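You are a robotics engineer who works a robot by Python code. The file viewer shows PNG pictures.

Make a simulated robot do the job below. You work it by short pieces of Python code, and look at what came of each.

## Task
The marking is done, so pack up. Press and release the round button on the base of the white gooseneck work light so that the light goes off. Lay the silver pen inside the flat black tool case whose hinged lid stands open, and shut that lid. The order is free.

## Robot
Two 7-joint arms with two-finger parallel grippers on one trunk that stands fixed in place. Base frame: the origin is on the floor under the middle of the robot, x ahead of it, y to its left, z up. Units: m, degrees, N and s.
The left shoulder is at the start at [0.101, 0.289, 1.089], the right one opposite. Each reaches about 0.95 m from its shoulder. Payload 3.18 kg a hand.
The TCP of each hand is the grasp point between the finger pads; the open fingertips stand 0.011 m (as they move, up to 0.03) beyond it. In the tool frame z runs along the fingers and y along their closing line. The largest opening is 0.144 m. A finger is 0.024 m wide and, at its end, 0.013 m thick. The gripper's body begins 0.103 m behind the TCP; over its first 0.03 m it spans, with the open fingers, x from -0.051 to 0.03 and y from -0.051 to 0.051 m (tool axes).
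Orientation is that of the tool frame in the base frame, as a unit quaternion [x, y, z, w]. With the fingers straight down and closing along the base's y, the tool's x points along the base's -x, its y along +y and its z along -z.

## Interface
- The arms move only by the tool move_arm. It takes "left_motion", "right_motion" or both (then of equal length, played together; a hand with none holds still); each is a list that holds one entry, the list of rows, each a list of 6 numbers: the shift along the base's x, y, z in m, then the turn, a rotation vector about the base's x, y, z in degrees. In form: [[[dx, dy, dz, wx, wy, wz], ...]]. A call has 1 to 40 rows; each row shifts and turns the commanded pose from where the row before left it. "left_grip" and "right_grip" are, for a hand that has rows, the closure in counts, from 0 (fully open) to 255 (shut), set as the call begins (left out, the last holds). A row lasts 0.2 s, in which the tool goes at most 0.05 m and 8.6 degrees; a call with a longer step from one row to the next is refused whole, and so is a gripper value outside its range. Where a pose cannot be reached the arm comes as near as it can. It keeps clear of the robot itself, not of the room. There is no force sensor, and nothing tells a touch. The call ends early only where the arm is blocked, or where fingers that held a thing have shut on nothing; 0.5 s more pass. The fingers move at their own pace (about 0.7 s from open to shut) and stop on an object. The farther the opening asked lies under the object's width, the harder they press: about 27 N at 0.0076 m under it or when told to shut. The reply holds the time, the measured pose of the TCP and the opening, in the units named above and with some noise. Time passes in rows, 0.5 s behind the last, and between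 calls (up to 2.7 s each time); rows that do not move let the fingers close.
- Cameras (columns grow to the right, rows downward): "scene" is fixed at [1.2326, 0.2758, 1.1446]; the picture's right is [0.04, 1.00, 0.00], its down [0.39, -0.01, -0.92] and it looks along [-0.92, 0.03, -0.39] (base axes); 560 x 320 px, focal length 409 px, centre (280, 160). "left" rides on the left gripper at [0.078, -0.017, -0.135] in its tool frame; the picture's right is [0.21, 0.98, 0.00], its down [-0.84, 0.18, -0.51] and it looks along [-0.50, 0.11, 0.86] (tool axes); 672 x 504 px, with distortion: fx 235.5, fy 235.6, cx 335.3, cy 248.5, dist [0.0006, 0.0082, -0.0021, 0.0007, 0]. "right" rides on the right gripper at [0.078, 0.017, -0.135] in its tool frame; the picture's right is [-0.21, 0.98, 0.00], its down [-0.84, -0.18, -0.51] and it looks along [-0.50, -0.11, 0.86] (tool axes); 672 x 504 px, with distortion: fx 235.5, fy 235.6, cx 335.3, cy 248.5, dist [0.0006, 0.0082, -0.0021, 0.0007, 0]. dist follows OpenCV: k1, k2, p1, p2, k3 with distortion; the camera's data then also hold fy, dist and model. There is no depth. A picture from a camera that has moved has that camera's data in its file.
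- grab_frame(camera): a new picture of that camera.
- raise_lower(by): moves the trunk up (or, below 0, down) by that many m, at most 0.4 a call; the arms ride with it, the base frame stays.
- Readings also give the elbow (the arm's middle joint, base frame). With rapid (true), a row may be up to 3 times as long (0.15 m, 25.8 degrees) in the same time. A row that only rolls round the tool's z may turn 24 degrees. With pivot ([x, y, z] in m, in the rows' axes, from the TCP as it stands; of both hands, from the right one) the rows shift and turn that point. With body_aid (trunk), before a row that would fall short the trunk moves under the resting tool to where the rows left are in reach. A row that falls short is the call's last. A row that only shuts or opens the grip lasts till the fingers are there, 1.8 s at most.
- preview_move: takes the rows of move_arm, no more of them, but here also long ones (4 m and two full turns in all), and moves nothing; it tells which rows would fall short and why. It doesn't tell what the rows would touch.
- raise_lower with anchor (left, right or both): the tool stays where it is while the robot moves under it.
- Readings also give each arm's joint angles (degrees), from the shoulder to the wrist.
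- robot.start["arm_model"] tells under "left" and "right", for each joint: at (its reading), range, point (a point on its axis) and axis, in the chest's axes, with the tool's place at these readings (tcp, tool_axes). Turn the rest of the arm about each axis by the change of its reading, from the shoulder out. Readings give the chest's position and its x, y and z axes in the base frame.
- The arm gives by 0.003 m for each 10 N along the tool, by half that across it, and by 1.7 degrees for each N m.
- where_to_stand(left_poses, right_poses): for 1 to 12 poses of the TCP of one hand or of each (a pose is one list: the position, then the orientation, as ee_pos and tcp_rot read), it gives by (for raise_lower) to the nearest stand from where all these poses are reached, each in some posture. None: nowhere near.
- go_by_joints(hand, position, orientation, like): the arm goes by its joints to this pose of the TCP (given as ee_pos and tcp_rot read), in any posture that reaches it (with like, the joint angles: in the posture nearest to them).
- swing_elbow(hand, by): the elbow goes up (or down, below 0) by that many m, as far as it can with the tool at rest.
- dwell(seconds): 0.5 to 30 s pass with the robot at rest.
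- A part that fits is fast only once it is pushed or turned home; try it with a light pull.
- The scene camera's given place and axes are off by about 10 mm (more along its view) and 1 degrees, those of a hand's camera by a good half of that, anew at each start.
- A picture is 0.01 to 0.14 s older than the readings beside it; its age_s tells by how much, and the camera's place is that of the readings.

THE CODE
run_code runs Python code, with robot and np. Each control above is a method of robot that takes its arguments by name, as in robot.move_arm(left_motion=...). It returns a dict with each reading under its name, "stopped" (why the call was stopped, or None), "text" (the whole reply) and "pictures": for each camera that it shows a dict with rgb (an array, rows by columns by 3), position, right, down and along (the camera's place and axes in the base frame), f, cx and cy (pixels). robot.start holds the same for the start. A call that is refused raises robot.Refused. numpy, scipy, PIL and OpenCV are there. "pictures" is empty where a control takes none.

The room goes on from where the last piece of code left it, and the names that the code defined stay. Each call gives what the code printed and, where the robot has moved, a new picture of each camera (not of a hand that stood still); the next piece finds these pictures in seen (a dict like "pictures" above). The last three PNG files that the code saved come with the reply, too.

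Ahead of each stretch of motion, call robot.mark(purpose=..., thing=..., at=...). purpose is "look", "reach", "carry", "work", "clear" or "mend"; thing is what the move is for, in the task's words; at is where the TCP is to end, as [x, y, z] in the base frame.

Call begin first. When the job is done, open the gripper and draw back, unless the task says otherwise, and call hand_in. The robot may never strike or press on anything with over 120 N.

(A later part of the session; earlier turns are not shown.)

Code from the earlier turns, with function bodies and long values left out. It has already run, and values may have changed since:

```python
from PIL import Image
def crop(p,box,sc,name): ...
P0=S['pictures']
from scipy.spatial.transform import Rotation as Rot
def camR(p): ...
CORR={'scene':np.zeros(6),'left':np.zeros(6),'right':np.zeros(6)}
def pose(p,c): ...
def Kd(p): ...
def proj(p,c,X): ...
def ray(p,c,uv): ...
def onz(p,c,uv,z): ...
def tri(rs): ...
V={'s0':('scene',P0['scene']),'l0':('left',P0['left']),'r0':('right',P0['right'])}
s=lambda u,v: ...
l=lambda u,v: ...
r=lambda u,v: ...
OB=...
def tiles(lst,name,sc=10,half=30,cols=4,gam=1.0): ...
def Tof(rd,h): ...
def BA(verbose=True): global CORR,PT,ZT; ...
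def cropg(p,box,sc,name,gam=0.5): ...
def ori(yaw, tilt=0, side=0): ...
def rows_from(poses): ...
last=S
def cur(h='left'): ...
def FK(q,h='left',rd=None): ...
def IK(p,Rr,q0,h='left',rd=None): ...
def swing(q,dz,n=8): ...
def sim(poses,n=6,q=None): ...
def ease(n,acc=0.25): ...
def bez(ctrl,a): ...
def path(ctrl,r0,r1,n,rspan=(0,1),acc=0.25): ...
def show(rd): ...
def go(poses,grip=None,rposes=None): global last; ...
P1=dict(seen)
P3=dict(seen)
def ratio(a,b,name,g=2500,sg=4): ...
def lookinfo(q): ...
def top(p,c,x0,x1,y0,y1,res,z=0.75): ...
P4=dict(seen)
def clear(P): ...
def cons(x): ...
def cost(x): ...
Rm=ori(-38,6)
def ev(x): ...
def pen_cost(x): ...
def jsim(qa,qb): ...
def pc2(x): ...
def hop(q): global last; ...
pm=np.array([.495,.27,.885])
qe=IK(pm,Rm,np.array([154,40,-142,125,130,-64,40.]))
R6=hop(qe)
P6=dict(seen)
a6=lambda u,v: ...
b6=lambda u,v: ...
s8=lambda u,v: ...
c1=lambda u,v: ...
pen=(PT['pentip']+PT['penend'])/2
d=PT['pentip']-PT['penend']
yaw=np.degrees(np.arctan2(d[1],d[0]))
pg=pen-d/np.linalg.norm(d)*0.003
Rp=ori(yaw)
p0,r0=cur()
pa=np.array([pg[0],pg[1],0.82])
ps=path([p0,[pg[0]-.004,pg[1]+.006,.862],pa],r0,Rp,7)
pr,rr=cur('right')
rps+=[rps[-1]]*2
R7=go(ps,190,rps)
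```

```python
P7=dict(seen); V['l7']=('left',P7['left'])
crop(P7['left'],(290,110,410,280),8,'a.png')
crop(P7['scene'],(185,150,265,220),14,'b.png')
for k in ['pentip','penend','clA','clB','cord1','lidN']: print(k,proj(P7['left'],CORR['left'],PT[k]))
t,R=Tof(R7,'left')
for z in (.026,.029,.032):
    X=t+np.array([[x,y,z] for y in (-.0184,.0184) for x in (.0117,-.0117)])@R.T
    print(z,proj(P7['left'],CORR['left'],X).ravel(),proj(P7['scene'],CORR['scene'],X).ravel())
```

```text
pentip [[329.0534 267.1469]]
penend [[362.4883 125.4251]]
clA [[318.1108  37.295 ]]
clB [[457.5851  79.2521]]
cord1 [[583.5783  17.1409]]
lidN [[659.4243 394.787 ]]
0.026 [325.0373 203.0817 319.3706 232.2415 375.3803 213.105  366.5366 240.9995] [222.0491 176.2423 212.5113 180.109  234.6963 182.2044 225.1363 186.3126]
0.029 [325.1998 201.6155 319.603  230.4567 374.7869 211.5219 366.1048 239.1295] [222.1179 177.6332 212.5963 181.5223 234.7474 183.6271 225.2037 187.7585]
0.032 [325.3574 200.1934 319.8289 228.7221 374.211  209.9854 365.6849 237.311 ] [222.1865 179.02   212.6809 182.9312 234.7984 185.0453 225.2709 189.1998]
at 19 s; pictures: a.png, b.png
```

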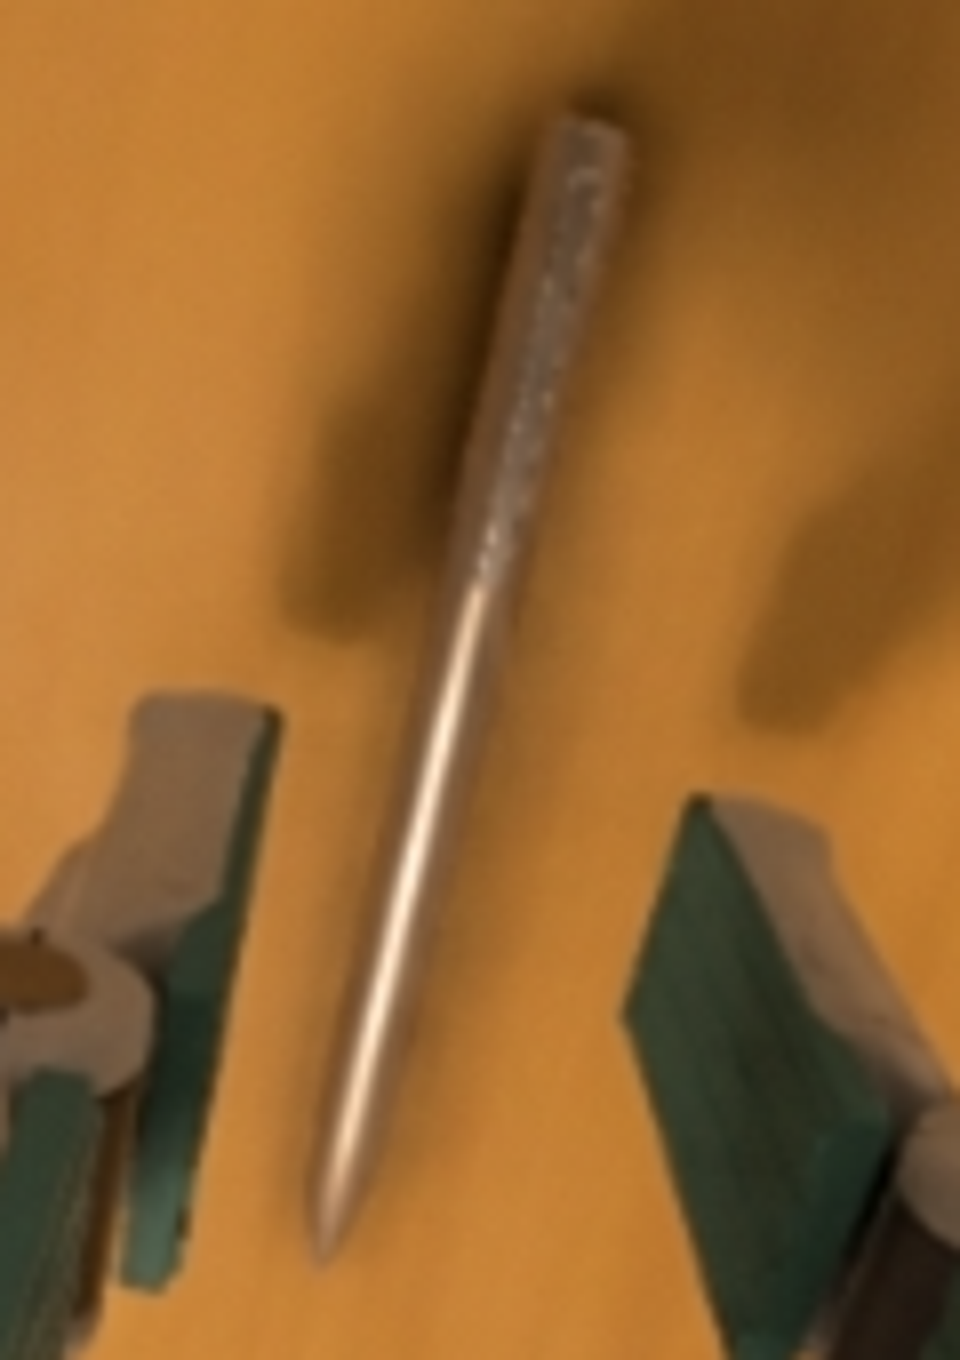

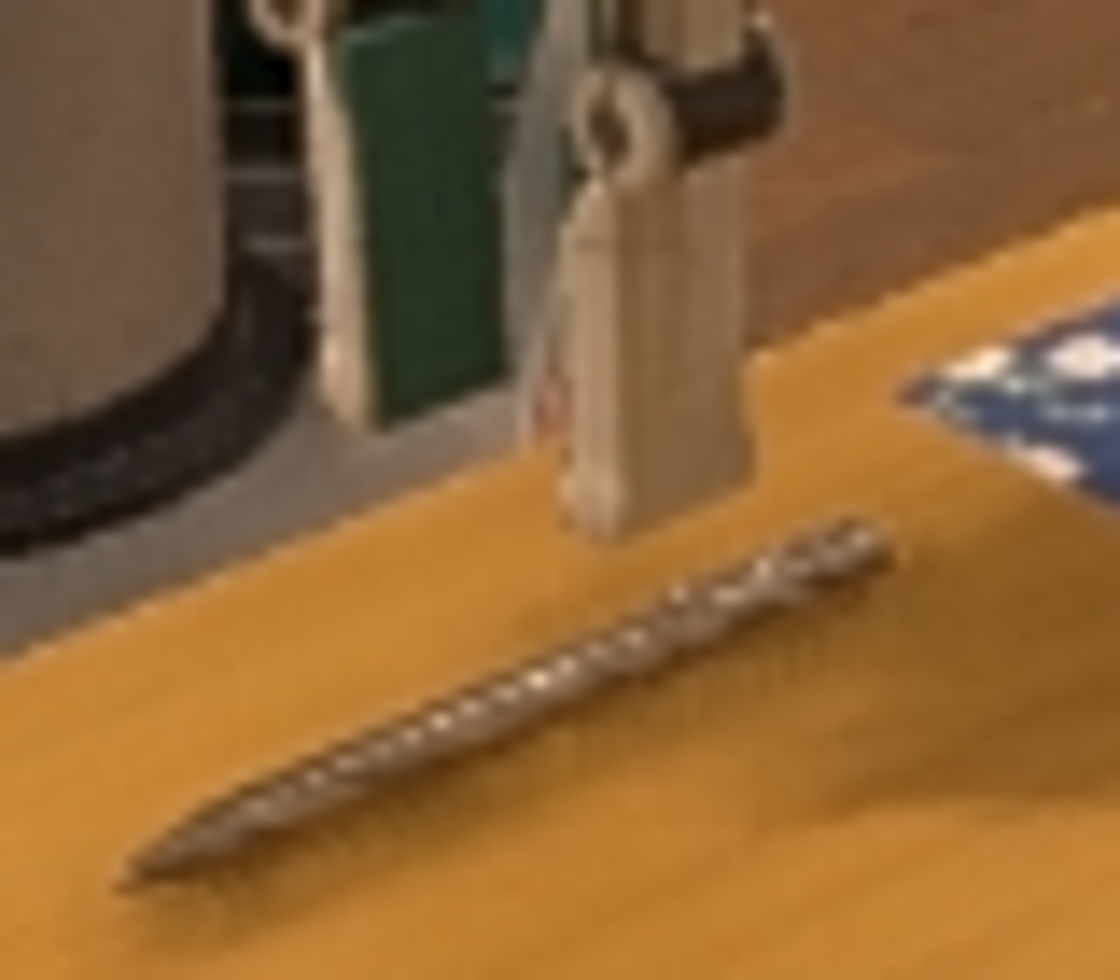

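```python
a7=lambda u,v:(u/8+290-.5,v/8+110-.5)
e1=onz(P7['left'],CORR['left'],a7(595,122),0.754);e2=onz(P7['left'],CORR['left'],a7(320,1272),0.754);print(e1,e2)
rd=robot.swing_elbow(hand='left',by=0.085); last={**last,**rd}; show(rd)
p0,r0=cur(); pgr=np.array([pg[0],pg[1],0.7795])
R8=go(path([p0,pgr],r0,Rp,5))
R9=go([(pgr,Rp)]*2,255)
```

```text
[0.4885 0.2473 0.754 ] [0.5834 0.1528 0.754 ]
{'stopped': None, 'time_s': 20.3, 'left_ee_pos': [0.5323, 0.2038, 0.8217], 'left_tcp_rot': [0.382, 0.924, 0.001, -0.001], 'left_opening': 0.0368, 'left_joint angles': [144.0, 22.3, -145.2, 112.7, 133.8, -55.0, 29.9], 'left_elbow': [0.3787, 0.4106, 1.2903], 'right_ee_pos': [0.4629, -0.0831, 1.0243], 'right_tcp_rot': [-0.001, 1.0, 0.0, 0.0], 'right_opening': 0.144, 'right_joint angles': [132.3, 24.9, -91.3, 109.1, -98.8, 111.9, -132.2], 'right_elbow': [0.4011, -0.4124, 1.2497], 'trunk travel left (down, up)': [-0.173, 0.197], 'chest position': [0.0803, -0.0002, 1.0943], 'chest axes': [[0.97, 0.0001, -0.2431], [0.0, 1.0, 0.0001], [0.2431, -0.0001, 0.97]]}
{'stopped': None, 'time_s': 21.7, 'left_ee_pos': [0.533, 0.2003, 0.7788], 'left_tcp_rot': [0.381, 0.925, -0.001, 0.0], 'left_opening': 0.0368, 'left_joint angles': [135.2, 26.1, -140.0, 111.8, 123.9, -58.0, 37.0], 'left_elbow': [0.3999, 0.4322, 1.2413], 'right_ee_pos': [0.4639, -0.0821, 1.0226], 'right_tcp_rot': [-0.001, 1.0, 0.0, 0.0], 'right_opening': 0.144, 'right_joint angles': [132.5, 24.9, -91.2, 109.2, -98.8, 111.9, -132.2], 'right_elbow': [0.4027, -0.4161, 1.2497], "left joints allow a turn about the tool's z of": [230.0, -140.0], 'trunk travel left (down, up)': [-0.173, 0.197], 'chest position': [0.0819, -0.0001, 1.0935], 'chest axes': [[0.9694, 0.0, -0.2456], [0.0, 1.0, 0.0], [0.2456, 0.0, 0.9694]]}
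{'stopped': None, 'time_s': 22.7, 'left_ee_pos': [0.5329, 0.2005, 0.7785], 'left_tcp_rot': [0.381, 0.925, 0.0, 0.0], 'left_opening': 0.0101, 'left_joint angles': [135.1, 26.0, -140.0, 111.8, 123.7, -57.9, 37.2], 'left_elbow': [0.4015, 0.432, 1.2412], 'right_ee_pos': [0.4641, -0.0821, 1.0226], 'right_tcp_rot': [-0.001, 1.0, 0.0, 0.0], 'right_opening': 0.1436, 'right_joint angles': [132.5, 24.9, -91.2, 109.2, -98.8, 112.0, -132.2], 'right_elbow': [0.4025, -0.4106, 1.2497], "left joints allow a turn about the tool's z of": [230.0, -140.0], 'trunk travel left (down, up)': [-0.173, 0.197], 'chest position': [0.0822, -0.0001, 1.0933], 'chest axes': [[0.9692, 0.0, -0.2463], [0.0, 1.0, 0.0], [0.2463, 0.0, 0.9692]]}
at 23 s; pictures: scene, left
```

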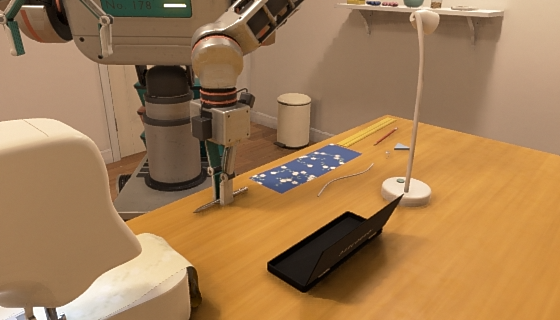

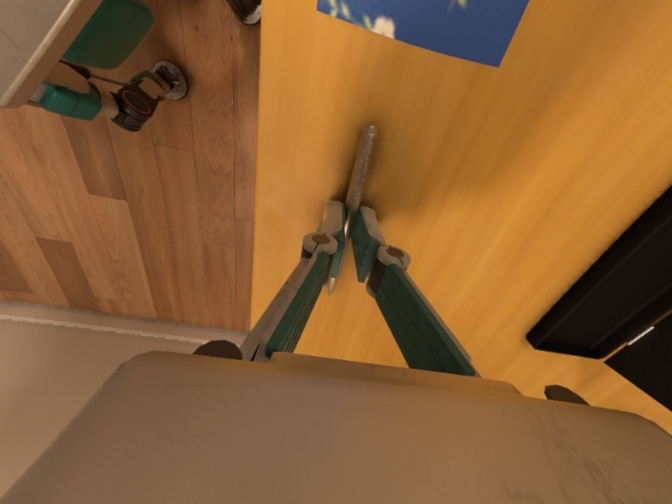

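```python
P9=dict(seen)
print('floor',tri([ray(P6['left'],CORR['left'],a6(915,222)),ray(P1['left'],CORR['left'],c1(880,620))]))
U=PT['lidN']-PT['lidF'];U[2]=0;U/=np.linalg.norm(U);N=np.array([-U[1],U[0],0]);Z=np.array([0,0,1.])
HC=(PT['lidBF']+PT['lidBN'])/2;HC[2]=0
cs_=lambda u,n,z:HC+u*U+n*N+z*Z
for k in ['lidF','lidN','lidBF','lidBN','hF','hN','cFrontF','cFrontN','cBackN']: print(k,np.array([U,N,Z])@(PT[k]-HC))
Rc_=ori(np.degrees(np.arctan2(U[1],U[0])))
pp=cs_(0.008,-0.038,0.7825);ph=pp+[0,0,.022]
ps=path([pgr,pgr+[0,0,.09],ph+[-.01,-.01,.06],ph],Rp,Rc_,12)
q=sim(ps,n=1)
print(robot.preview_move(left_motion=[rows_from(ps)])['text'])
robot.mark(purpose='carry',thing='silver pen, into the flat black tool case',at=[float(a) for a in pp])
R10=go(ps)
```

```text
floor (array([0.6358, 0.4708, 0.7606]), [np.float64(6.0220410833524585e-05), np.float64(6.022041083348391e-05)])
lidF [-0.1047  0.0253  0.8342]
lidN [0.1052 0.0253 0.8339]
lidBF [-0.1046  0.0001  0.7654]
lidBN [ 0.1046 -0.0001  0.7657]
hF [-0.0633  0.0008  0.7646]
hN [0.066  0.0008 0.7639]
cFrontF [-0.1053 -0.0744  0.7591]
cFrontN [ 0.1043 -0.0732  0.7621]
cBackN [ 0.1029 -0.0029  0.7628]
[0.533 0.202 0.785] [ 136.   26. -140.  112.  124.  -59.   37.] elb [0.4   0.432 1.244] wr [0.533 0.202 1.036] lamp 0.207 err 0.0
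[0.536 0.205 0.8  ] [ 137.   27. -139.  112.  127.  -60.   36.] elb [0.393 0.437 1.251] wr [0.536 0.205 1.051] lamp 0.21 err 0.0
[0.547 0.217 0.82 ] [ 139.   29. -139.  110.  130.  -64.   33.] elb [0.384 0.447 1.257] wr [0.547 0.217 1.071] lamp 0.209 err 0.0
[0.566 0.238 0.836] [ 140.   31. -139.  107.  133.  -67.   29.] elb [0.377 0.46  1.257] wr [0.566 0.238 1.087] lamp 0.201 err 0.0
[0.587 0.26  0.844] [ 139.   33. -139.  103.  136.  -70.   25.] elb [0.374 0.47  1.252] wr [0.587 0.26  1.095] lamp 0.191 err 0.0
[0.609 0.283 0.848] [ 138.   34. -138.   98.  137.  -73.   20.] elb [0.373 0.477 1.244] wr [0.609 0.283 1.099] lamp 0.179 err 0.0
[0.63  0.306 0.848] [ 137.   35. -138.   93.  139.  -75.   16.] elb [0.375 0.482 1.234] wr [0.63  0.306 1.099] lamp 0.167 err 0.0
[0.652 0.329 0.844] [ 134.   36. -137.   87.  140.  -77.   12.] elb [0.38  0.484 1.222] wr [0.652 0.329 1.095] lamp 0.154 err 0.0
[0.673 0.352 0.835] [ 131.   36. -137.   81.  141.  -78.    7.] elb [0.387 0.484 1.207] wr [0.673 0.352 1.086] lamp 0.141 err 0.0
[0.688 0.368 0.822] [ 128.   35. -136.   75.  141.  -79.    4.] elb [0.394 0.481 1.193] wr [0.688 0.368 1.073] lamp 0.13 err 0.0
[0.695 0.375 0.81 ] [ 126.   35. -136.   73.  141.  -78.    2.] elb [0.398 0.48  1.183] wr [0.695 0.375 1.06 ] lamp 0.123 err 0.0
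[0.696 0.377 0.804] [ 125.   35. -136.   72.  141.  -78.    1.] elb [0.4   0.479 1.179] wr [0.696 0.377 1.055] lamp 0.122 err 0.0
every row is in reach
{'stopped': None, 'time_s': 25.7, 'left_ee_pos': [0.6967, 0.3754, 0.8039], 'left_tcp_rot': [0.381, 0.925, 0.0, 0.0], 'left_opening': 0.0101, 'left_joint angles': [116.5, 39.7, -118.5, 71.9, 131.9, -88.0, 8.5], 'left_elbow': [0.3928, 0.4979, 1.1373], 'right_ee_pos': [0.4641, -0.0821, 1.0228], 'right_tcp_rot': [-0.001, 1.0, 0.0, 0.0], 'right_opening': 0.1436, 'right_joint angles': [132.2, 24.9, -91.3, 109.1, -98.8, 111.8, -132.2], 'right_elbow': [0.4022, -0.4149, 1.2523], "left joints allow a turn about the tool's z of": [190.0, -170.0], 'trunk travel left (down, up)': [-0.173, 0.197], 'chest position': [0.0813, -0.0007, 1.0955], 'chest axes': [[0.9702, 0.0, -0.2423], [0.0, 1.0, 0.0], [0.2423, 0.0, 0.9702]]}
at 26 s; pictures: scene, left
```

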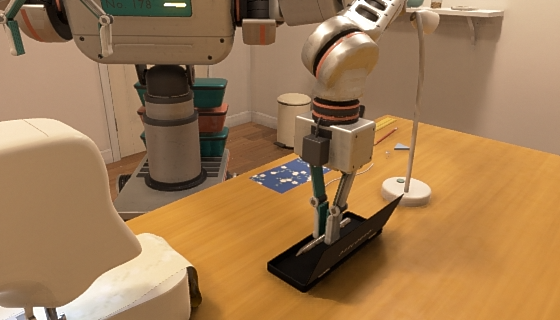

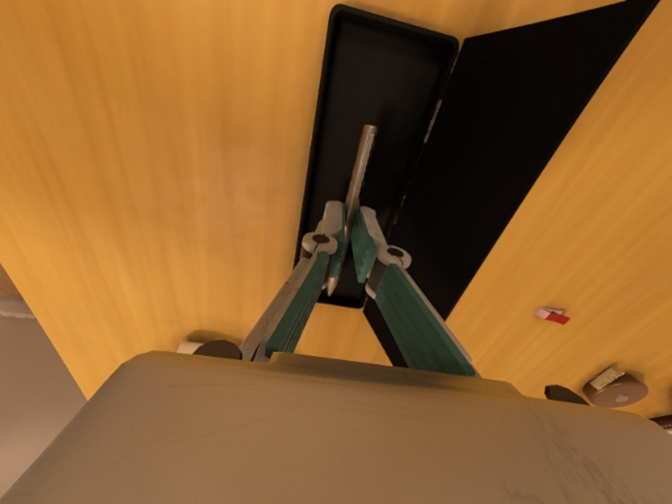

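```python
P10=dict(seen)
Image.fromarray(np.hstack([P['scene']['rgb'][0:70,360:450] for P in (P9,P10)])).resize((180*8,560),Image.BICUBIC).save('a.png')
cropg(P10['left'],(280,0,490,320),5,'b.png',0.45)
P,R=FK(np.array(last['left_joint angles']));print(P,clear(P),proj(P10['scene'],CORR['scene'],P[[3,4,5]]))
for z in (0.751,0.753,0.756,0.76):
    print(z,[ (np.array([U,N,Z])@(onz(p,CORR[c],uv,z)-HC)).round(4) for p,c,uv in ((P6['left'],'left',a6(915,222)),(P6['left'],'left',a6(275,848)),(P1['left'],'left',c1(880,620)),(P0['scene'],'scene',s8(748,412)),(P0['scene'],'scene',s8(165,812)))])
```

```text
[[0.1007 0.2149 1.0907]
 [0.1007 0.2879 1.0907]
 [0.1827 0.3576 1.1088]
 [0.3946 0.4992 1.1404]
 [0.5022 0.4769 1.119 ]
 [0.6969 0.3755 1.0559]
 [0.6969 0.3754 1.0009]
 [0.6968 0.3751 0.8049]] (np.float64(0.08923250799427934), np.float64(0.24672371949155691)) [[380.4598 -15.7088]
 [382.7227  -1.6514]
 [339.5991  55.3753]]
0.751 [array([-0.0998, -0.003 ,  0.751 ]), array([ 0.1015, -0.0031,  0.751 ]), array([-0.0927, -0.002 ,  0.751 ]), array([-0.1057, -0.0711,  0.751 ]), array([ 0.0908, -0.0693,  0.751 ])]
0.753 [array([-0.1001, -0.0052,  0.753 ]), array([ 0.0997, -0.0053,  0.753 ]), array([-0.0944, -0.0044,  0.753 ]), array([-0.1028, -0.0693,  0.753 ]), array([ 0.0927, -0.0675,  0.753 ])]
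0.756 [array([-0.1005, -0.0085,  0.756 ]), array([ 0.0969, -0.0086,  0.756 ]), array([-0.0971, -0.008 ,  0.756 ]), array([-0.0985, -0.0667,  0.756 ]), array([ 0.0955, -0.0649,  0.756 ])]
0.76 [array([-0.1011, -0.013 ,  0.76  ]), array([ 0.0932, -0.013 ,  0.76  ]), array([-0.1006, -0.0127,  0.76  ]), array([-0.0927, -0.0633,  0.76  ]), array([ 0.0992, -0.0615,  0.76  ])]
at 26 s; pictures: a.png, b.png
```

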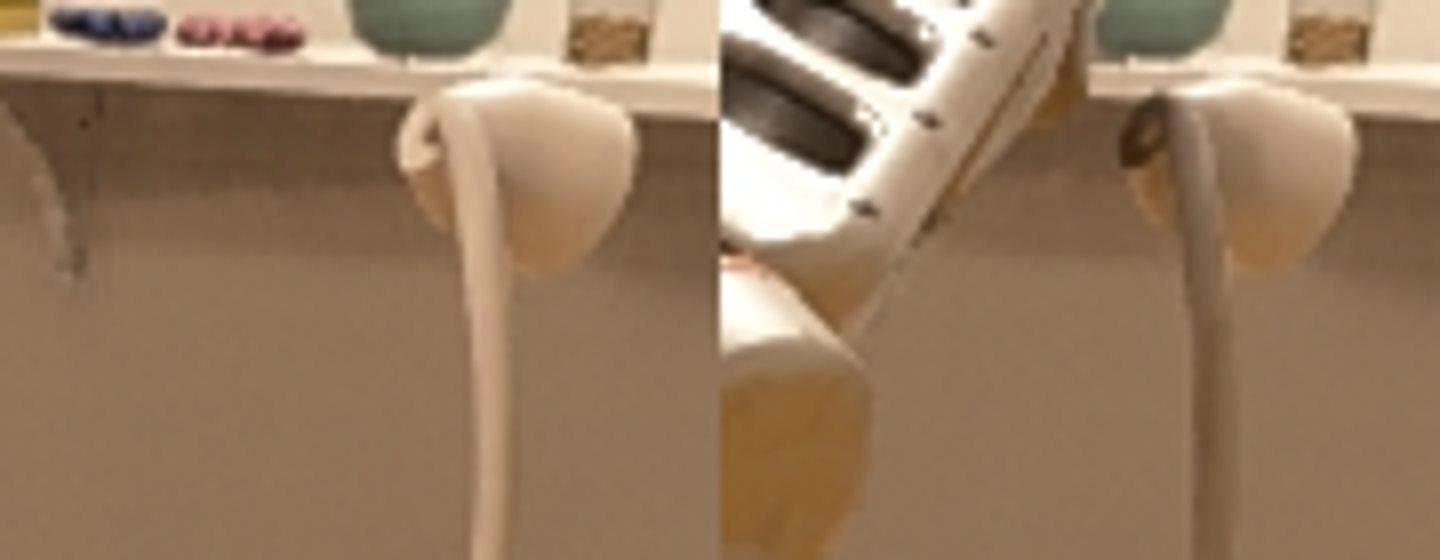

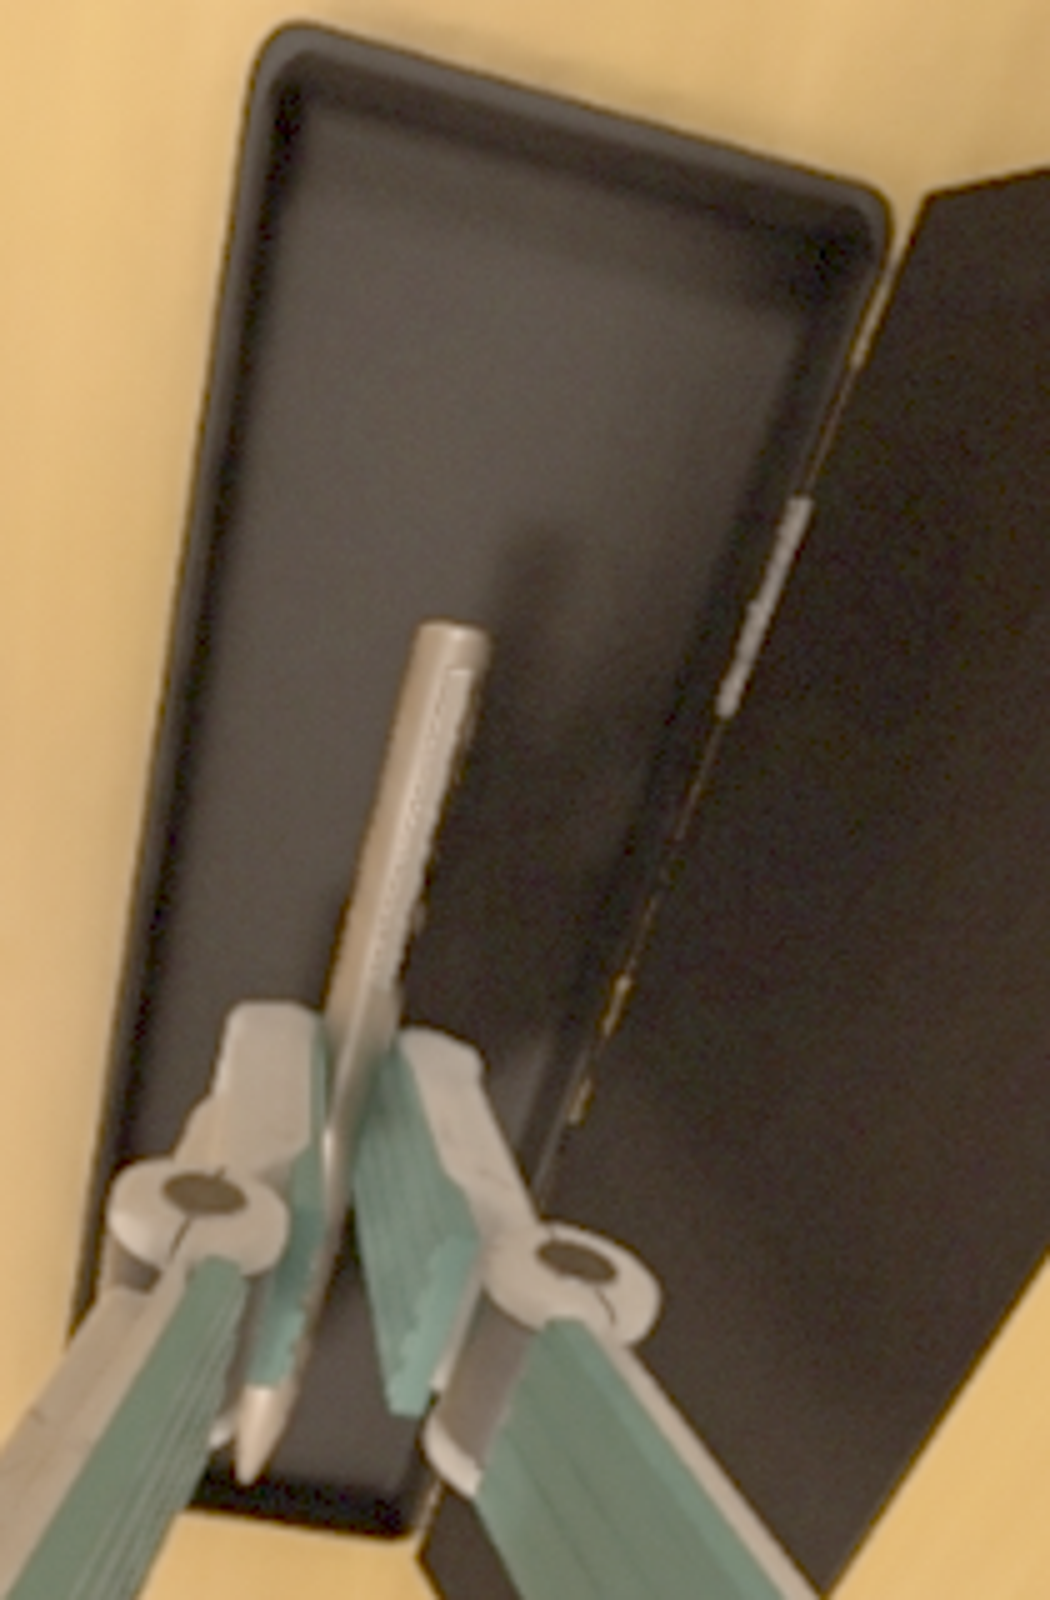

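```python
pp=cs_(0.010,-0.038,0.7828)
robot.mark(purpose='carry',thing='silver pen, into the flat black tool case',at=[float(a) for a in pp])
rd=robot.swing_elbow(hand='left',by=0.06); last={**last,**rd}; print(rd['left_elbow'],rd['left_ee_pos'],rd['stopped'])
p0,r0=cur()
R11=go(path([p0,pp+[0,0,.01],pp],r0,Rc_,4))
assert R11['stopped'] is None and np.linalg.norm(np.array(R11['left_ee_pos'])-pp)<0.005
robot.mark(purpose='clear',thing='silver pen',at=[float(a) for a in pp])
R12=go([(pp,Rc_)]*2,214)
```

```text
[0.4042, 0.464, 1.1938] [0.6977, 0.376, 0.8028] None
{'stopped': None, 'time_s': 28.3, 'left_ee_pos': [0.6981, 0.3751, 0.7835], 'left_tcp_rot': [0.381, 0.925, 0.0, 0.0], 'left_opening': 0.0101, 'left_joint angles': [123.0, 34.1, -136.3, 71.3, 140.1, -75.1, 0.0], 'left_elbow': [0.4044, 0.477, 1.17], 'right_ee_pos': [0.4639, -0.0822, 1.0229], 'right_tcp_rot': [-0.001, 1.0, 0.0, 0.0], 'right_opening': 0.144, 'right_joint angles': [132.3, 24.9, -91.3, 109.1, -98.8, 111.8, -132.2], 'right_elbow': [0.4034, -0.4174, 1.251], "left joints allow a turn about the tool's z of": [190.0, -170.0], 'trunk travel left (down, up)': [-0.173, 0.197], 'chest position': [0.0823, -0.0006, 1.0946], 'chest axes': [[0.97, 0.0, -0.243], [0.0, 1.0, 0.0001], [0.243, -0.0001, 0.97]]}
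{'stopped': None, 'time_s': 28.8, 'left_ee_pos': [0.6983, 0.3751, 0.783], 'left_tcp_rot': [0.381, 0.925, 0.0, 0.0], 'left_opening': 0.0228, 'left_joint angles': [123.0, 34.1, -136.3, 71.3, 140.1, -75.0, 0.0], 'left_elbow': [0.4044, 0.477, 1.17], 'right_ee_pos': [0.4642, -0.082, 1.0226], 'right_tcp_rot': [-0.001, 1.0, 0.0, 0.0], 'right_opening': 0.144, 'right_joint angles': [132.3, 24.9, -91.3, 109.1, -98.8, 111.8, -132.2], 'right_elbow': [0.4039, -0.4148, 1.2486], "left joints allow a turn about the tool's z of": [190.0, -170.0], 'trunk travel left (down, up)': [-0.173, 0.197], 'chest position': [0.0827, -0.0005, 1.0945], 'chest axes': [[0.9699, 0.0, -0.2437], [0.0, 1.0, 0.0], [0.2437, 0.0, 0.9699]]}
at 29 s; pictures: scene, left
```

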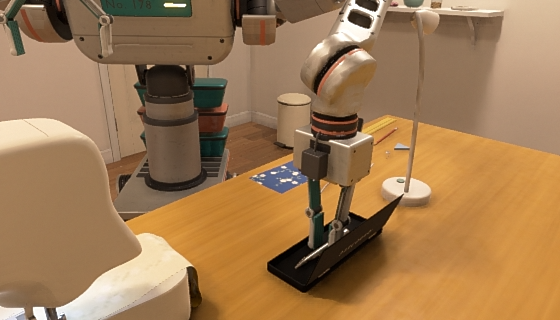

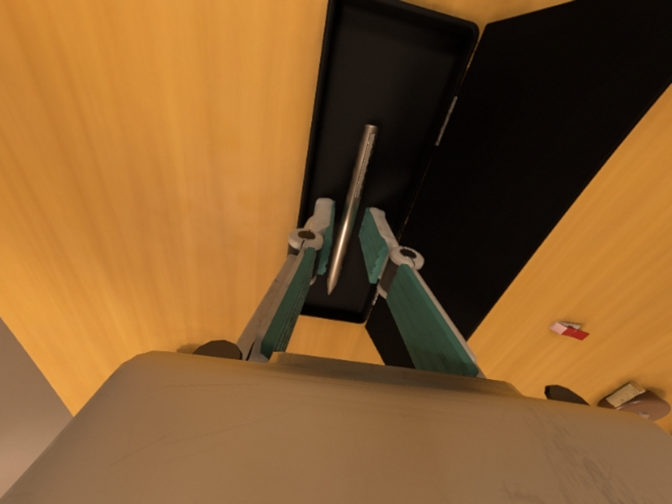

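```python
u0=0.012
def lidp(th,r=0.062,t=0.002):
    a=np.radians(th); return cs_(u0,0.001-r*np.cos(a)+t*np.sin(a)-0.0114,0.7643+r*np.sin(a)+t*np.cos(a)+0.029)
pstr=cs_(u0,0.027,0.854)
ps=path([pp,cs_(u0,-.041,.885),cs_(u0,-.02,.90),cs_(u0,.032,.905),pstr],Rc_,Rc_,12)
print([(round((p-HC)@N,3),round(p[2]-.029,3)) for p,r in ps])
ps2=[(pstr,Rc_)]+[(cs_(u0,n,.8545),Rc_) for n in (.022,.015,.008,0.0)]+[(lidp(th),Rc_) for th in (90,82,74,66,59,55)]
pv=robot.preview_move(left_motion=[rows_from(ps+ps2[1:])])['text'];print(pv); assert 'every row' in pv
robot.mark(purpose='reach',thing='hinged lid of the tool case',at=[float(a) for a in pstr])
R13=go(ps)
```

```text
[(np.float64(-0.038), np.float64(0.754)), (np.float64(-0.038), np.float64(0.757)), (np.float64(-0.038), np.float64(0.767)), (np.float64(-0.038), np.float64(0.783)), (np.float64(-0.037), np.float64(0.803)), (np.float64(-0.033), np.float64(0.822)), (np.float64(-0.027), np.float64(0.84)), (np.float64(-0.015), np.float64(0.856)), (np.float64(0.004), np.float64(0.861)), (np.float64(0.021), np.float64(0.853)), (np.float64(0.027), np.float64(0.838)), (np.float64(0.027), np.float64(0.828)), (np.float64(0.027), np.float64(0.825))]
every row is in reach
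{'stopped': None, 'time_s': 31.6, 'left_ee_pos': [0.744, 0.4185, 0.8532], 'left_tcp_rot': [0.381, 0.925, 0.0, 0.0], 'left_opening': 0.0228, 'left_joint angles': [115.7, 34.7, -113.9, 51.9, 138.9, -99.3, -0.3], 'left_elbow': [0.4158, 0.4736, 1.1343], 'right_ee_pos': [0.4641, -0.082, 1.0228], 'right_tcp_rot': [-0.001, 1.0, 0.0, 0.0], 'right_opening': 0.1437, 'right_joint angles': [132.4, 24.9, -91.2, 109.2, -98.8, 111.9, -132.2], 'right_elbow': [0.4053, -0.415, 1.2485], "left joints allow a turn about the tool's z of": [180.0, -180.0], 'trunk travel left (down, up)': [-0.173, 0.197], 'chest position': [0.0817, 0.0006, 1.0941], 'chest axes': [[0.9696, 0.0, -0.2446], [0.0, 1.0, 0.0], [0.2446, 0.0, 0.9696]]}
at 32 s; pictures: scene, left
```

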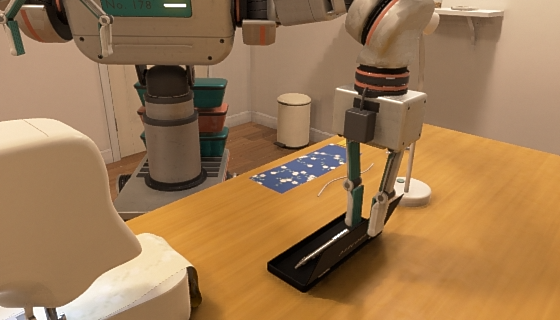

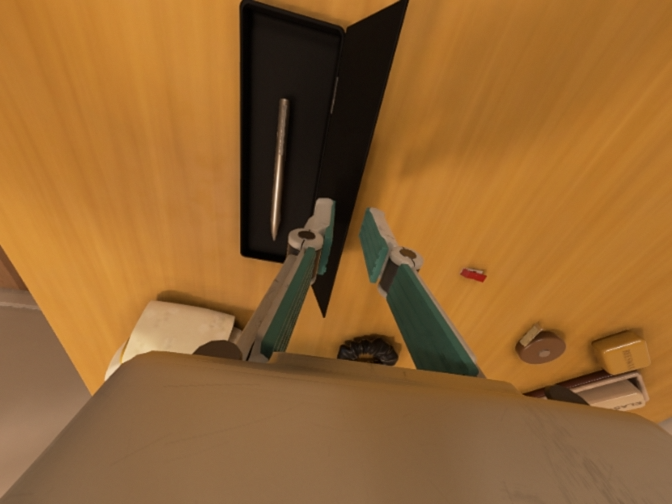

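```python
FP=np.array([[x,y,z] for x in(-.0117,.0117) for y,z in ((.0114,.029),(.020,.029),(.0232,.0278),(.0244,.025))])
def lidpose(th,r=0.062,t=0.002):
    f=np.clip((110-th)/75,0,1); f=np.sin(f*np.pi/2)*.5+f*.5
    Rr=Rot.from_rotvec(-U*np.radians(20*f))*Rot.from_rotvec(N*np.radians(6*f))*Rc_
    a=np.radians(th); e=-np.cos(a)*N+np.sin(a)*Z; m=np.sin(a)*N+np.cos(a)*Z
    Q=Rr.apply(FP)
    return cs_(u0,.001,.7643)+e*(r-Rr.apply([0,.0114,.029])@e)+m*(t-(Q@m).min()),Rr
ps=[(pstr,Rc_)]+[lidpose(th) for th in (112,105,97,89,81,73,65,58,54)]
psb=[lidpose(th) for th in (54,48,40,32,24,16,9,4,1,0)]
for p,r in ps+psb[1:]: print(round((p-HC)@N,4),round(p[2],4),(p-r.apply([0,0,.251])).round(3))
q=sim(ps+psb[1:],n=1)
pv=robot.preview_move(left_motion=[rows_from(ps+psb[1:])])['text'];print(pv); assert 'every row' in pv
W=ps[-1][0]-ps[-1][1].apply([0,0,.251]); assert W[0]>0.745 and W[1]<0.42
robot.mark(purpose='work',thing='hinged lid of the tool case',at=[float(a) for a in ps[-1][0]])
R14=go(ps)
```

```text
0.027 0.854 [0.745 0.42  1.105]
0.0147 0.85 [0.736 0.411 1.101]
0.0085 0.853 [0.739 0.411 1.104]
0.0014 0.8554 [0.744 0.411 1.106]
-0.0058 0.8565 [0.75  0.412 1.105]
-0.013 0.8563 [0.755 0.412 1.104]
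-0.02 0.855 [0.759 0.412 1.1  ]
-0.0269 0.8524 [0.763 0.412 1.095]
-0.0327 0.8492 [0.765 0.411 1.09 ]
-0.0358 0.8471 [0.767 0.411 1.087]
-0.0403 0.8433 [0.768 0.41  1.081]
-0.0457 0.8375 [0.77  0.409 1.073]
-0.0507 0.8309 [0.769 0.407 1.065]
-0.0552 0.8235 [0.766 0.404 1.058]
-0.0584 0.8161 [0.763 0.401 1.051]
-0.0603 0.8098 [0.762 0.4   1.044]
-0.0613 0.8052 [0.761 0.399 1.04 ]
-0.0617 0.8023 [0.761 0.399 1.037]
-0.0618 0.8014 [0.761 0.399 1.036]
[0.736 0.411 0.85 ] [ 116.   36. -114.   56.  138.  -98.    2.] elb [0.408 0.48  1.142] wr [0.736 0.411 1.101] lamp 0.101 err 0.0
[0.732 0.407 0.853] [ 116.   35. -114.   55.  140. -100.    2.] elb [0.41  0.477 1.142] wr [0.739 0.41  1.104] lamp 0.104 err 0.0
[0.727 0.402 0.855] [ 116.   34. -114.   53.  144. -103.    2.] elb [0.414 0.47  1.141] wr [0.744 0.411 1.106] lamp 0.108 err 0.0
[0.722 0.397 0.856] [ 115.   33. -114.   50.  148. -107.    3.] elb [0.418 0.464 1.139] wr [0.75  0.412 1.105] lamp 0.112 err 0.0
[0.717 0.392 0.856] [ 115.   32. -114.   48.  151. -110.    3.] elb [0.422 0.458 1.136] wr [0.755 0.412 1.103] lamp 0.116 err 0.0
[0.712 0.387 0.855] [ 114.   31. -114.   46.  154. -113.    3.] elb [0.426 0.452 1.132] wr [0.759 0.412 1.1  ] lamp 0.12 err 0.0
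[0.707 0.382 0.852] [ 113.   30. -113.   44.  157. -115.    4.] elb [0.429 0.446 1.128] wr [0.763 0.412 1.095] lamp 0.122 err 0.0
[0.703 0.378 0.849] [ 112.   29. -113.   42.  159. -117.    4.] elb [0.431 0.442 1.124] wr [0.765 0.411 1.09 ] lamp 0.123 err 0.0
[0.701 0.375 0.847] [ 112.   29. -113.   42.  160. -118.    4.] elb [0.432 0.44  1.121] wr [0.767 0.411 1.087] lamp 0.124 err 0.0
[0.697 0.372 0.843] [ 111.   28. -113.   41.  161. -119.    5.] elb [0.434 0.437 1.118] wr [0.768 0.41  1.081] lamp 0.124 err 0.0
[0.694 0.368 0.838] [ 110.   28. -113.   40.  163. -120.    5.] elb [0.435 0.435 1.113] wr [0.77  0.409 1.073] lamp 0.125 err 0.0
[0.69  0.365 0.831] [ 110.   28. -113.   41.  163. -120.    5.] elb [0.435 0.435 1.11 ] wr [0.769 0.407 1.065] lamp 0.124 err 0.0
[0.687 0.362 0.823] [ 110.   29. -113.   43.  162. -118.    5.] elb [0.434 0.439 1.108] wr [0.766 0.404 1.058] lamp 0.12 err 0.0
[0.685 0.359 0.816] [ 109.   29. -113.   44.  161. -117.    5.] elb [0.433 0.441 1.105] wr [0.763 0.401 1.051] lamp 0.118 err 0.0
[0.683 0.358 0.81 ] [ 109.   29. -113.   44.  160. -116.    4.] elb [0.432 0.443 1.103] wr [0.762 0.4   1.044] lamp 0.116 err 0.0
[0.683 0.357 0.805] [ 108.   29. -113.   45.  160. -115.    4.] elb [0.432 0.443 1.101] wr [0.761 0.399 1.04 ] lamp 0.115 err 0.0
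[0.682 0.357 0.802] [ 108.   29. -113.   45.  159. -115.    4.] elb [0.432 0.443 1.099] wr [0.761 0.399 1.037] lamp 0.115 err 0.0
[0.682 0.357 0.801] [ 108.   29. -113.   45.  159. -115.    4.] elb [0.432 0.443 1.099] wr [0.761 0.399 1.036] lamp 0.115 err 0.0
every row is in reach
{'stopped': None, 'time_s': 33.9, 'left_ee_pos': [0.6987, 0.3749, 0.8476], 'left_tcp_rot': [0.38, 0.913, -0.119, -0.092], 'left_opening': 0.0228, 'left_joint angles': [107.7, 30.5, -101.3, 42.6, 153.1, -122.8, 9.3], 'left_elbow': [0.429, 0.4492, 1.107], 'right_ee_pos': [0.4641, -0.0821, 1.0226], 'right_tcp_rot': [-0.001, 1.0, 0.0, 0.0], 'right_opening': 0.1439, 'right_joint angles': [132.2, 24.9, -91.3, 109.1, -98.8, 111.8, -132.2], 'right_elbow': [0.4035, -0.4143, 1.2506], "left joints allow a turn about the tool's z of": [210.0, -170.0], 'trunk travel left (down, up)': [-0.173, 0.197], 'chest position': [0.0811, 0.001, 1.0936], 'chest axes': [[0.9701, 0.0, -0.2428], [0.0, 1.0, 0.0], [0.2428, 0.0, 0.9701]]}
at 34 s; pictures: scene, left
```

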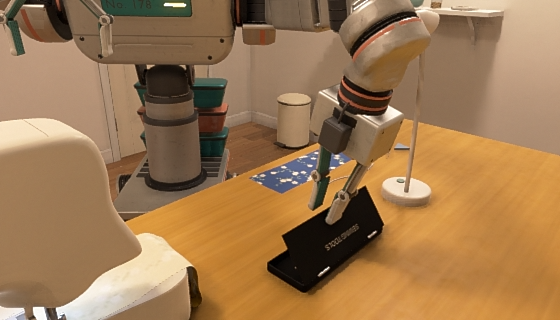

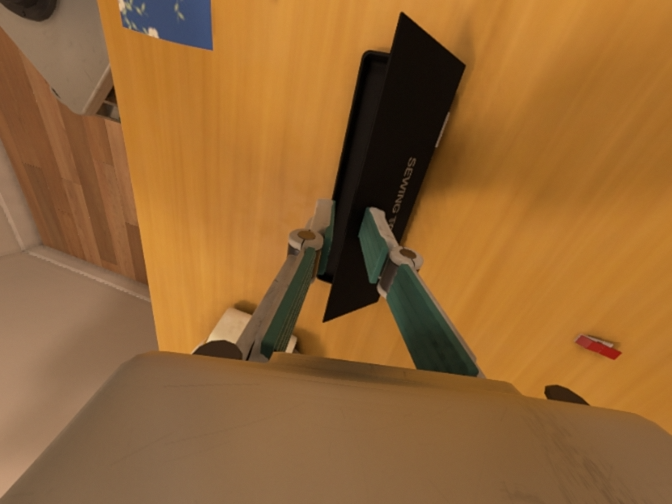

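```python
P14=dict(seen)
X,e=tri([ray(P14['left'],CORR['left'],(402,12)),ray(P14['scene'],CORR['scene'],(365.5,185.5))]); v=np.array([U,N,Z])@(X-HC); print(v,e,np.degrees(np.arctan2(v[2]-.7643,.001-v[1])))
pend=(psb[-1][0]-[0,0,.0015],psb[-1][1])
robot.mark(purpose='work',thing='hinged lid of the tool case',at=[float(a) for a in pend[0]])
R15=go(psb[:-1]+[pend])
```

```text
[-0.1035 -0.0416  0.8257] [np.float64(0.0007716936262914325), np.float64(0.0007716936262916142)] 55.255765028751405
{'stopped': None, 'time_s': 36.1, 'left_ee_pos': [0.6817, 0.3565, 0.8016], 'left_tcp_rot': [0.383, 0.906, -0.14, -0.113], 'left_opening': 0.022, 'left_joint angles': [100.6, 31.0, -92.6, 44.9, 148.6, -124.6, 12.5], 'left_elbow': [0.4266, 0.4495, 1.0663], 'right_ee_pos': [0.4639, -0.0822, 1.0226], 'right_tcp_rot': [-0.001, 1.0, 0.0, 0.0], 'right_opening': 0.1439, 'right_joint angles': [132.4, 24.9, -91.2, 109.2, -98.8, 111.9, -132.2], 'right_elbow': [0.4046, -0.4115, 1.251], "left joints allow a turn about the tool's z of": [210.0, -170.0], 'trunk travel left (down, up)': [-0.173, 0.197], 'chest position': [0.0822, -0.0, 1.0928], 'chest axes': [[0.9695, 0.0, -0.2451], [0.0, 1.0, 0.0001], [0.2451, -0.0001, 0.9695]]}
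at 36 s; pictures: scene, left
```

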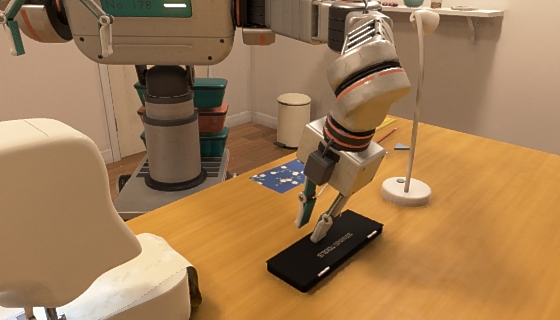

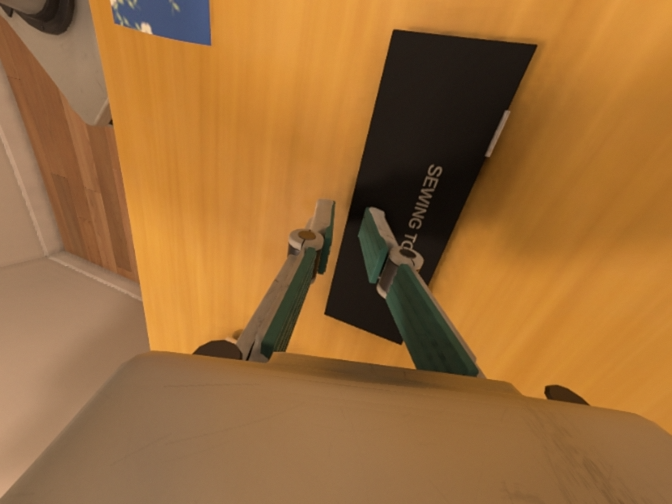

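```python
P15=dict(seen)
cropg(P15['scene'],(258,200,392,300),11,'a.png',0.45)
for lu,su in (((393,29.5),(348,209.5)),((537,44.5),(383.5,224)),((324.5,314),(266,261.5)),((401.5,344),(304,285))):
    X,e=tri([ray(P15['left'],CORR['left'],lu),ray(P15['scene'],CORR['scene'],su)]); print(np.array([U,N,Z])@(X-HC),np.round(e,4))
print((cur()[1]*pend[1].inv()).as_rotvec(degrees=True))
pf=np.array([.68,.30,.92])
psr=path([pend[0],pend[0]+[0.005,-.005,.06],pf],pend[1],Rot.from_rotvec(-U*np.radians(10))*Rc_,7)
q=sim(psr,n=1);print(robot.preview_move(left_motion=[rows_from(psr)])['text'])
```

```text
[-0.1055 -0.0733  0.7648] [0.0001 0.0001]
[-0.1041 -0.0001  0.7673] [0.0006 0.0006]
[ 0.1061 -0.0739  0.7657] [0.0005 0.0005]
[ 0.106  -0.0008  0.7654] [0.0014 0.0014]
[ 0.0446 -0.1062 -0.038 ]
[0.683 0.356 0.807] [ 101.   32.  -93.   47.  148. -124.   13.] elb [0.427 0.453 1.07 ] wr [0.759 0.398 1.043] lamp 0.104 err 0.0
[0.684 0.352 0.829] [ 103.   33.  -93.   51.  148. -124.   16.] elb [0.423 0.462 1.082] wr [0.752 0.392 1.067] lamp 0.098 err 0.0
[0.684 0.343 0.853] [ 106.   35.  -93.   55.  148. -123.   19.] elb [0.418 0.47  1.096] wr [0.744 0.381 1.094] lamp 0.095 err 0.0
[0.684 0.332 0.876] [ 108.   36.  -93.   60.  148. -122.   22.] elb [0.415 0.476 1.109] wr [0.734 0.368 1.119] lamp 0.094 err 0.0
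[0.682 0.318 0.897] [ 111.   36.  -93.   64.  147. -121.   25.] elb [0.412 0.479 1.121] wr [0.724 0.352 1.142] lamp 0.096 err 0.0
[0.681 0.305 0.914] [ 112.   36.  -93.   67.  147. -120.   28.] elb [0.41  0.48  1.131] wr [0.714 0.336 1.161] lamp 0.1 err 0.0
[0.68 0.3  0.92] [ 113.   36.  -93.   68.  146. -120.   29.] elb [0.41  0.48  1.134] wr [0.711 0.331 1.167] lamp 0.102 err 0.0
every row is in reach
at 36 s; pictures: scene, a.png
```

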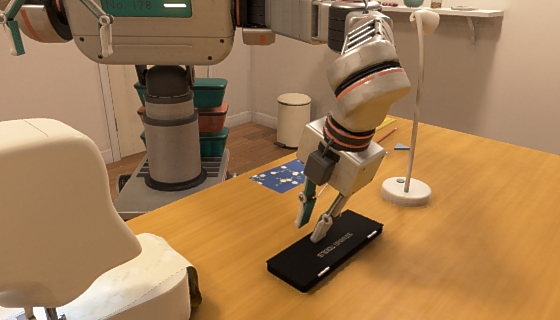

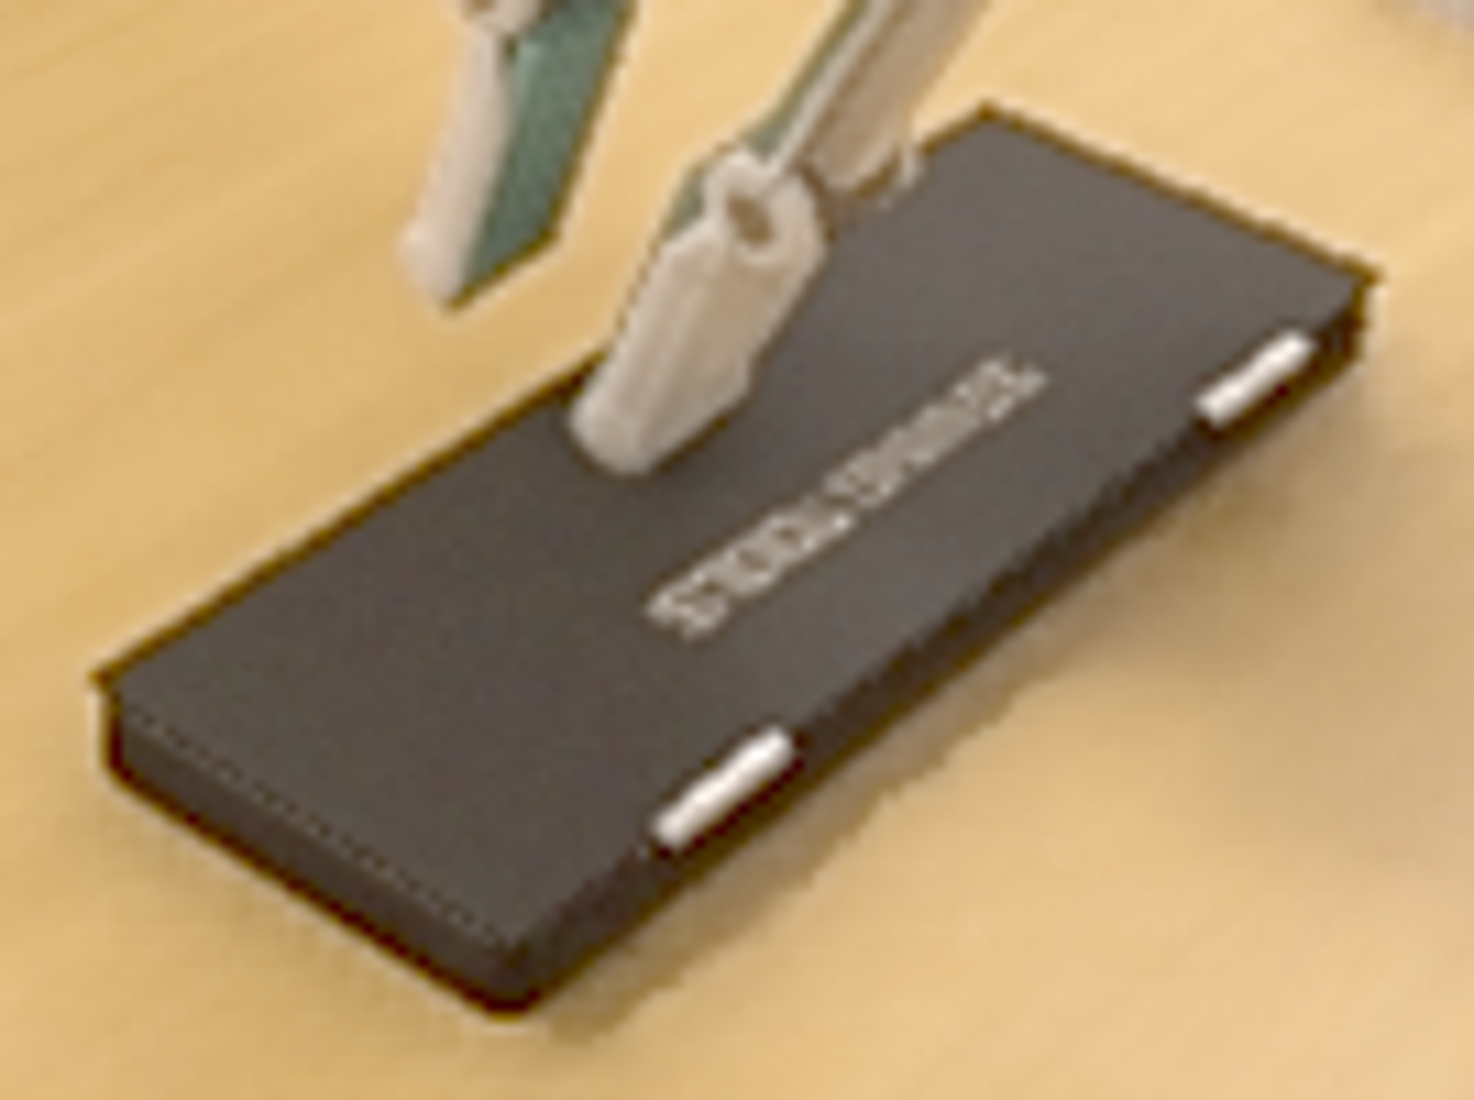

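```python
pf=np.array([.69,.275,.94]); Rf=Rot.from_rotvec(-U*np.radians(14))*Rot.from_rotvec(N*np.radians(3))*Rc_
psr=path([pend[0],pend[0]+[0.012,-.008,.07],pf],pend[1],Rf,7,acc=.18)
q=sim(psr,n=1); pv=robot.preview_move(left_motion=[rows_from(psr)])['text']; assert 'every row' in pv,pv
robot.mark(purpose='clear',thing='shut tool case',at=[float(a) for a in pf])
go(psr[:3]); R16=go(psr[2:],0)
```

```text
[0.684 0.355 0.811] [ 102.   31.  -93.   46.  149. -125.   13.] elb [0.429 0.45  1.072] wr [0.761 0.397 1.046] lamp 0.107 err 0.0
[0.688 0.347 0.838] [ 104.   31.  -93.   48.  151. -127.   16.] elb [0.429 0.451 1.087] wr [0.76  0.388 1.075] lamp 0.108 err 0.0
[0.69  0.336 0.864] [ 107.   31.  -94.   50.  152. -127.   20.] elb [0.429 0.45  1.102] wr [0.758 0.374 1.103] lamp 0.113 err 0.0
[0.691 0.32  0.889] [ 109.   31.  -94.   52.  154. -128.   23.] elb [0.429 0.448 1.116] wr [0.754 0.358 1.129] lamp 0.118 err 0.0
[0.691 0.303 0.911] [ 112.   30.  -94.   54.  155. -128.   26.] elb [0.43  0.444 1.129] wr [0.75  0.339 1.152] lamp 0.125 err 0.0
[0.69  0.283 0.932] [ 114.   29.  -95.   55.  156. -128.   29.] elb [0.431 0.438 1.142] wr [0.744 0.318 1.175] lamp 0.136 err 0.0
[0.69  0.275 0.94 ] [ 115.   29.  -95.   56.  156. -128.   30.] elb [0.431 0.435 1.147] wr [0.742 0.309 1.183] lamp 0.14 err 0.0
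{'stopped': None, 'time_s': 37.2, 'left_ee_pos': [0.6885, 0.3466, 0.839], 'left_tcp_rot': [0.383, 0.909, -0.131, -0.101], 'left_opening': 0.0228, 'left_joint angles': [104.1, 31.4, -92.5, 47.6, 150.3, -126.6, 16.6], 'left_elbow': [0.4256, 0.4493, 1.0883], 'right_ee_pos': [0.464, -0.0822, 1.0227], 'right_tcp_rot': [-0.001, 1.0, 0.0, 0.0], 'right_opening': 0.1436, 'right_joint angles': [132.5, 24.9, -91.2, 109.1, -98.8, 112.0, -132.2], 'right_elbow': [0.4046, -0.4115, 1.251], "left joints allow a turn about the tool's z of": [210.0, -160.0], 'trunk travel left (down, up)': [-0.173, 0.197], 'chest position': [0.0826, -0.0, 1.0926], 'chest axes': [[0.9693, 0.0, -0.2458], [0.0, 1.0, 0.0001], [0.2458, -0.0001, 0.9693]]}
{'stopped': None, 'time_s': 38.7, 'left_ee_pos': [0.6905, 0.2737, 0.9401], 'left_tcp_rot': [0.381, 0.916, -0.103, -0.07], 'left_opening': 0.1442, 'left_joint angles': [114.2, 28.3, -93.4, 55.4, 155.7, -129.1, 30.7], 'left_elbow': [0.4326, 0.4316, 1.1442], 'right_ee_pos': [0.4641, -0.0822, 1.0225], 'right_tcp_rot': [-0.001, 1.0, 0.0, -0.001], 'right_opening': 0.1436, 'right_joint angles': [132.5, 24.9, -91.2, 109.1, -98.8, 112.0, -132.2], 'right_elbow': [0.4046, -0.4115, 1.251], "left joints allow a turn about the tool's z of": [230.0, -150.0], 'trunk travel left (down, up)': [-0.173, 0.197], 'chest position': [0.0826, -0.0001, 1.0927], 'chest axes': [[0.9693, 0.0001, -0.2457], [0.0, 1.0, 0.0002], [0.2457, -0.0002, 0.9693]]}
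at 39 s; pictures: scene, left
```

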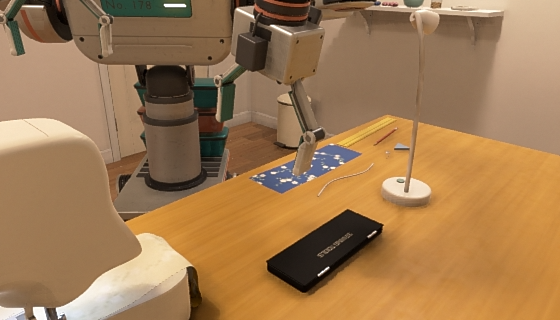

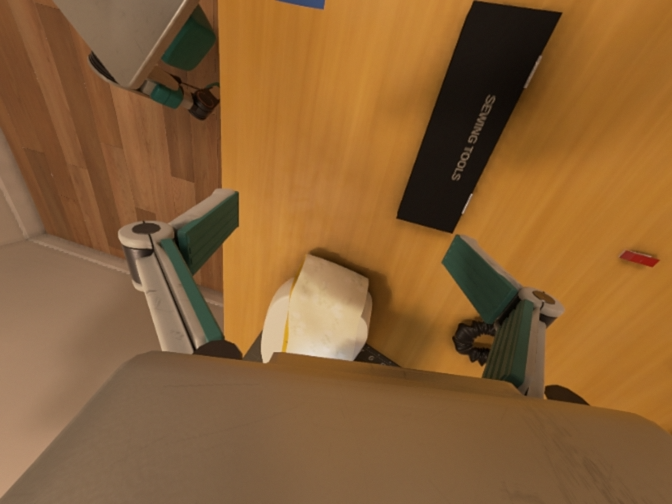

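```python
PF=dict(seen)
d=lambda a,b:np.clip(128+2*(a['rgb'].astype(float)-b['rgb']).mean(2),0,255).astype(np.uint8)
Image.fromarray(np.vstack([d(PF['scene'],P0['scene']),d(PF['scene'],P15['scene'])])).resize((1120,1280),Image.BICUBIC).save('a.png')
```

```text
at 39 s; pictures: a.png
```

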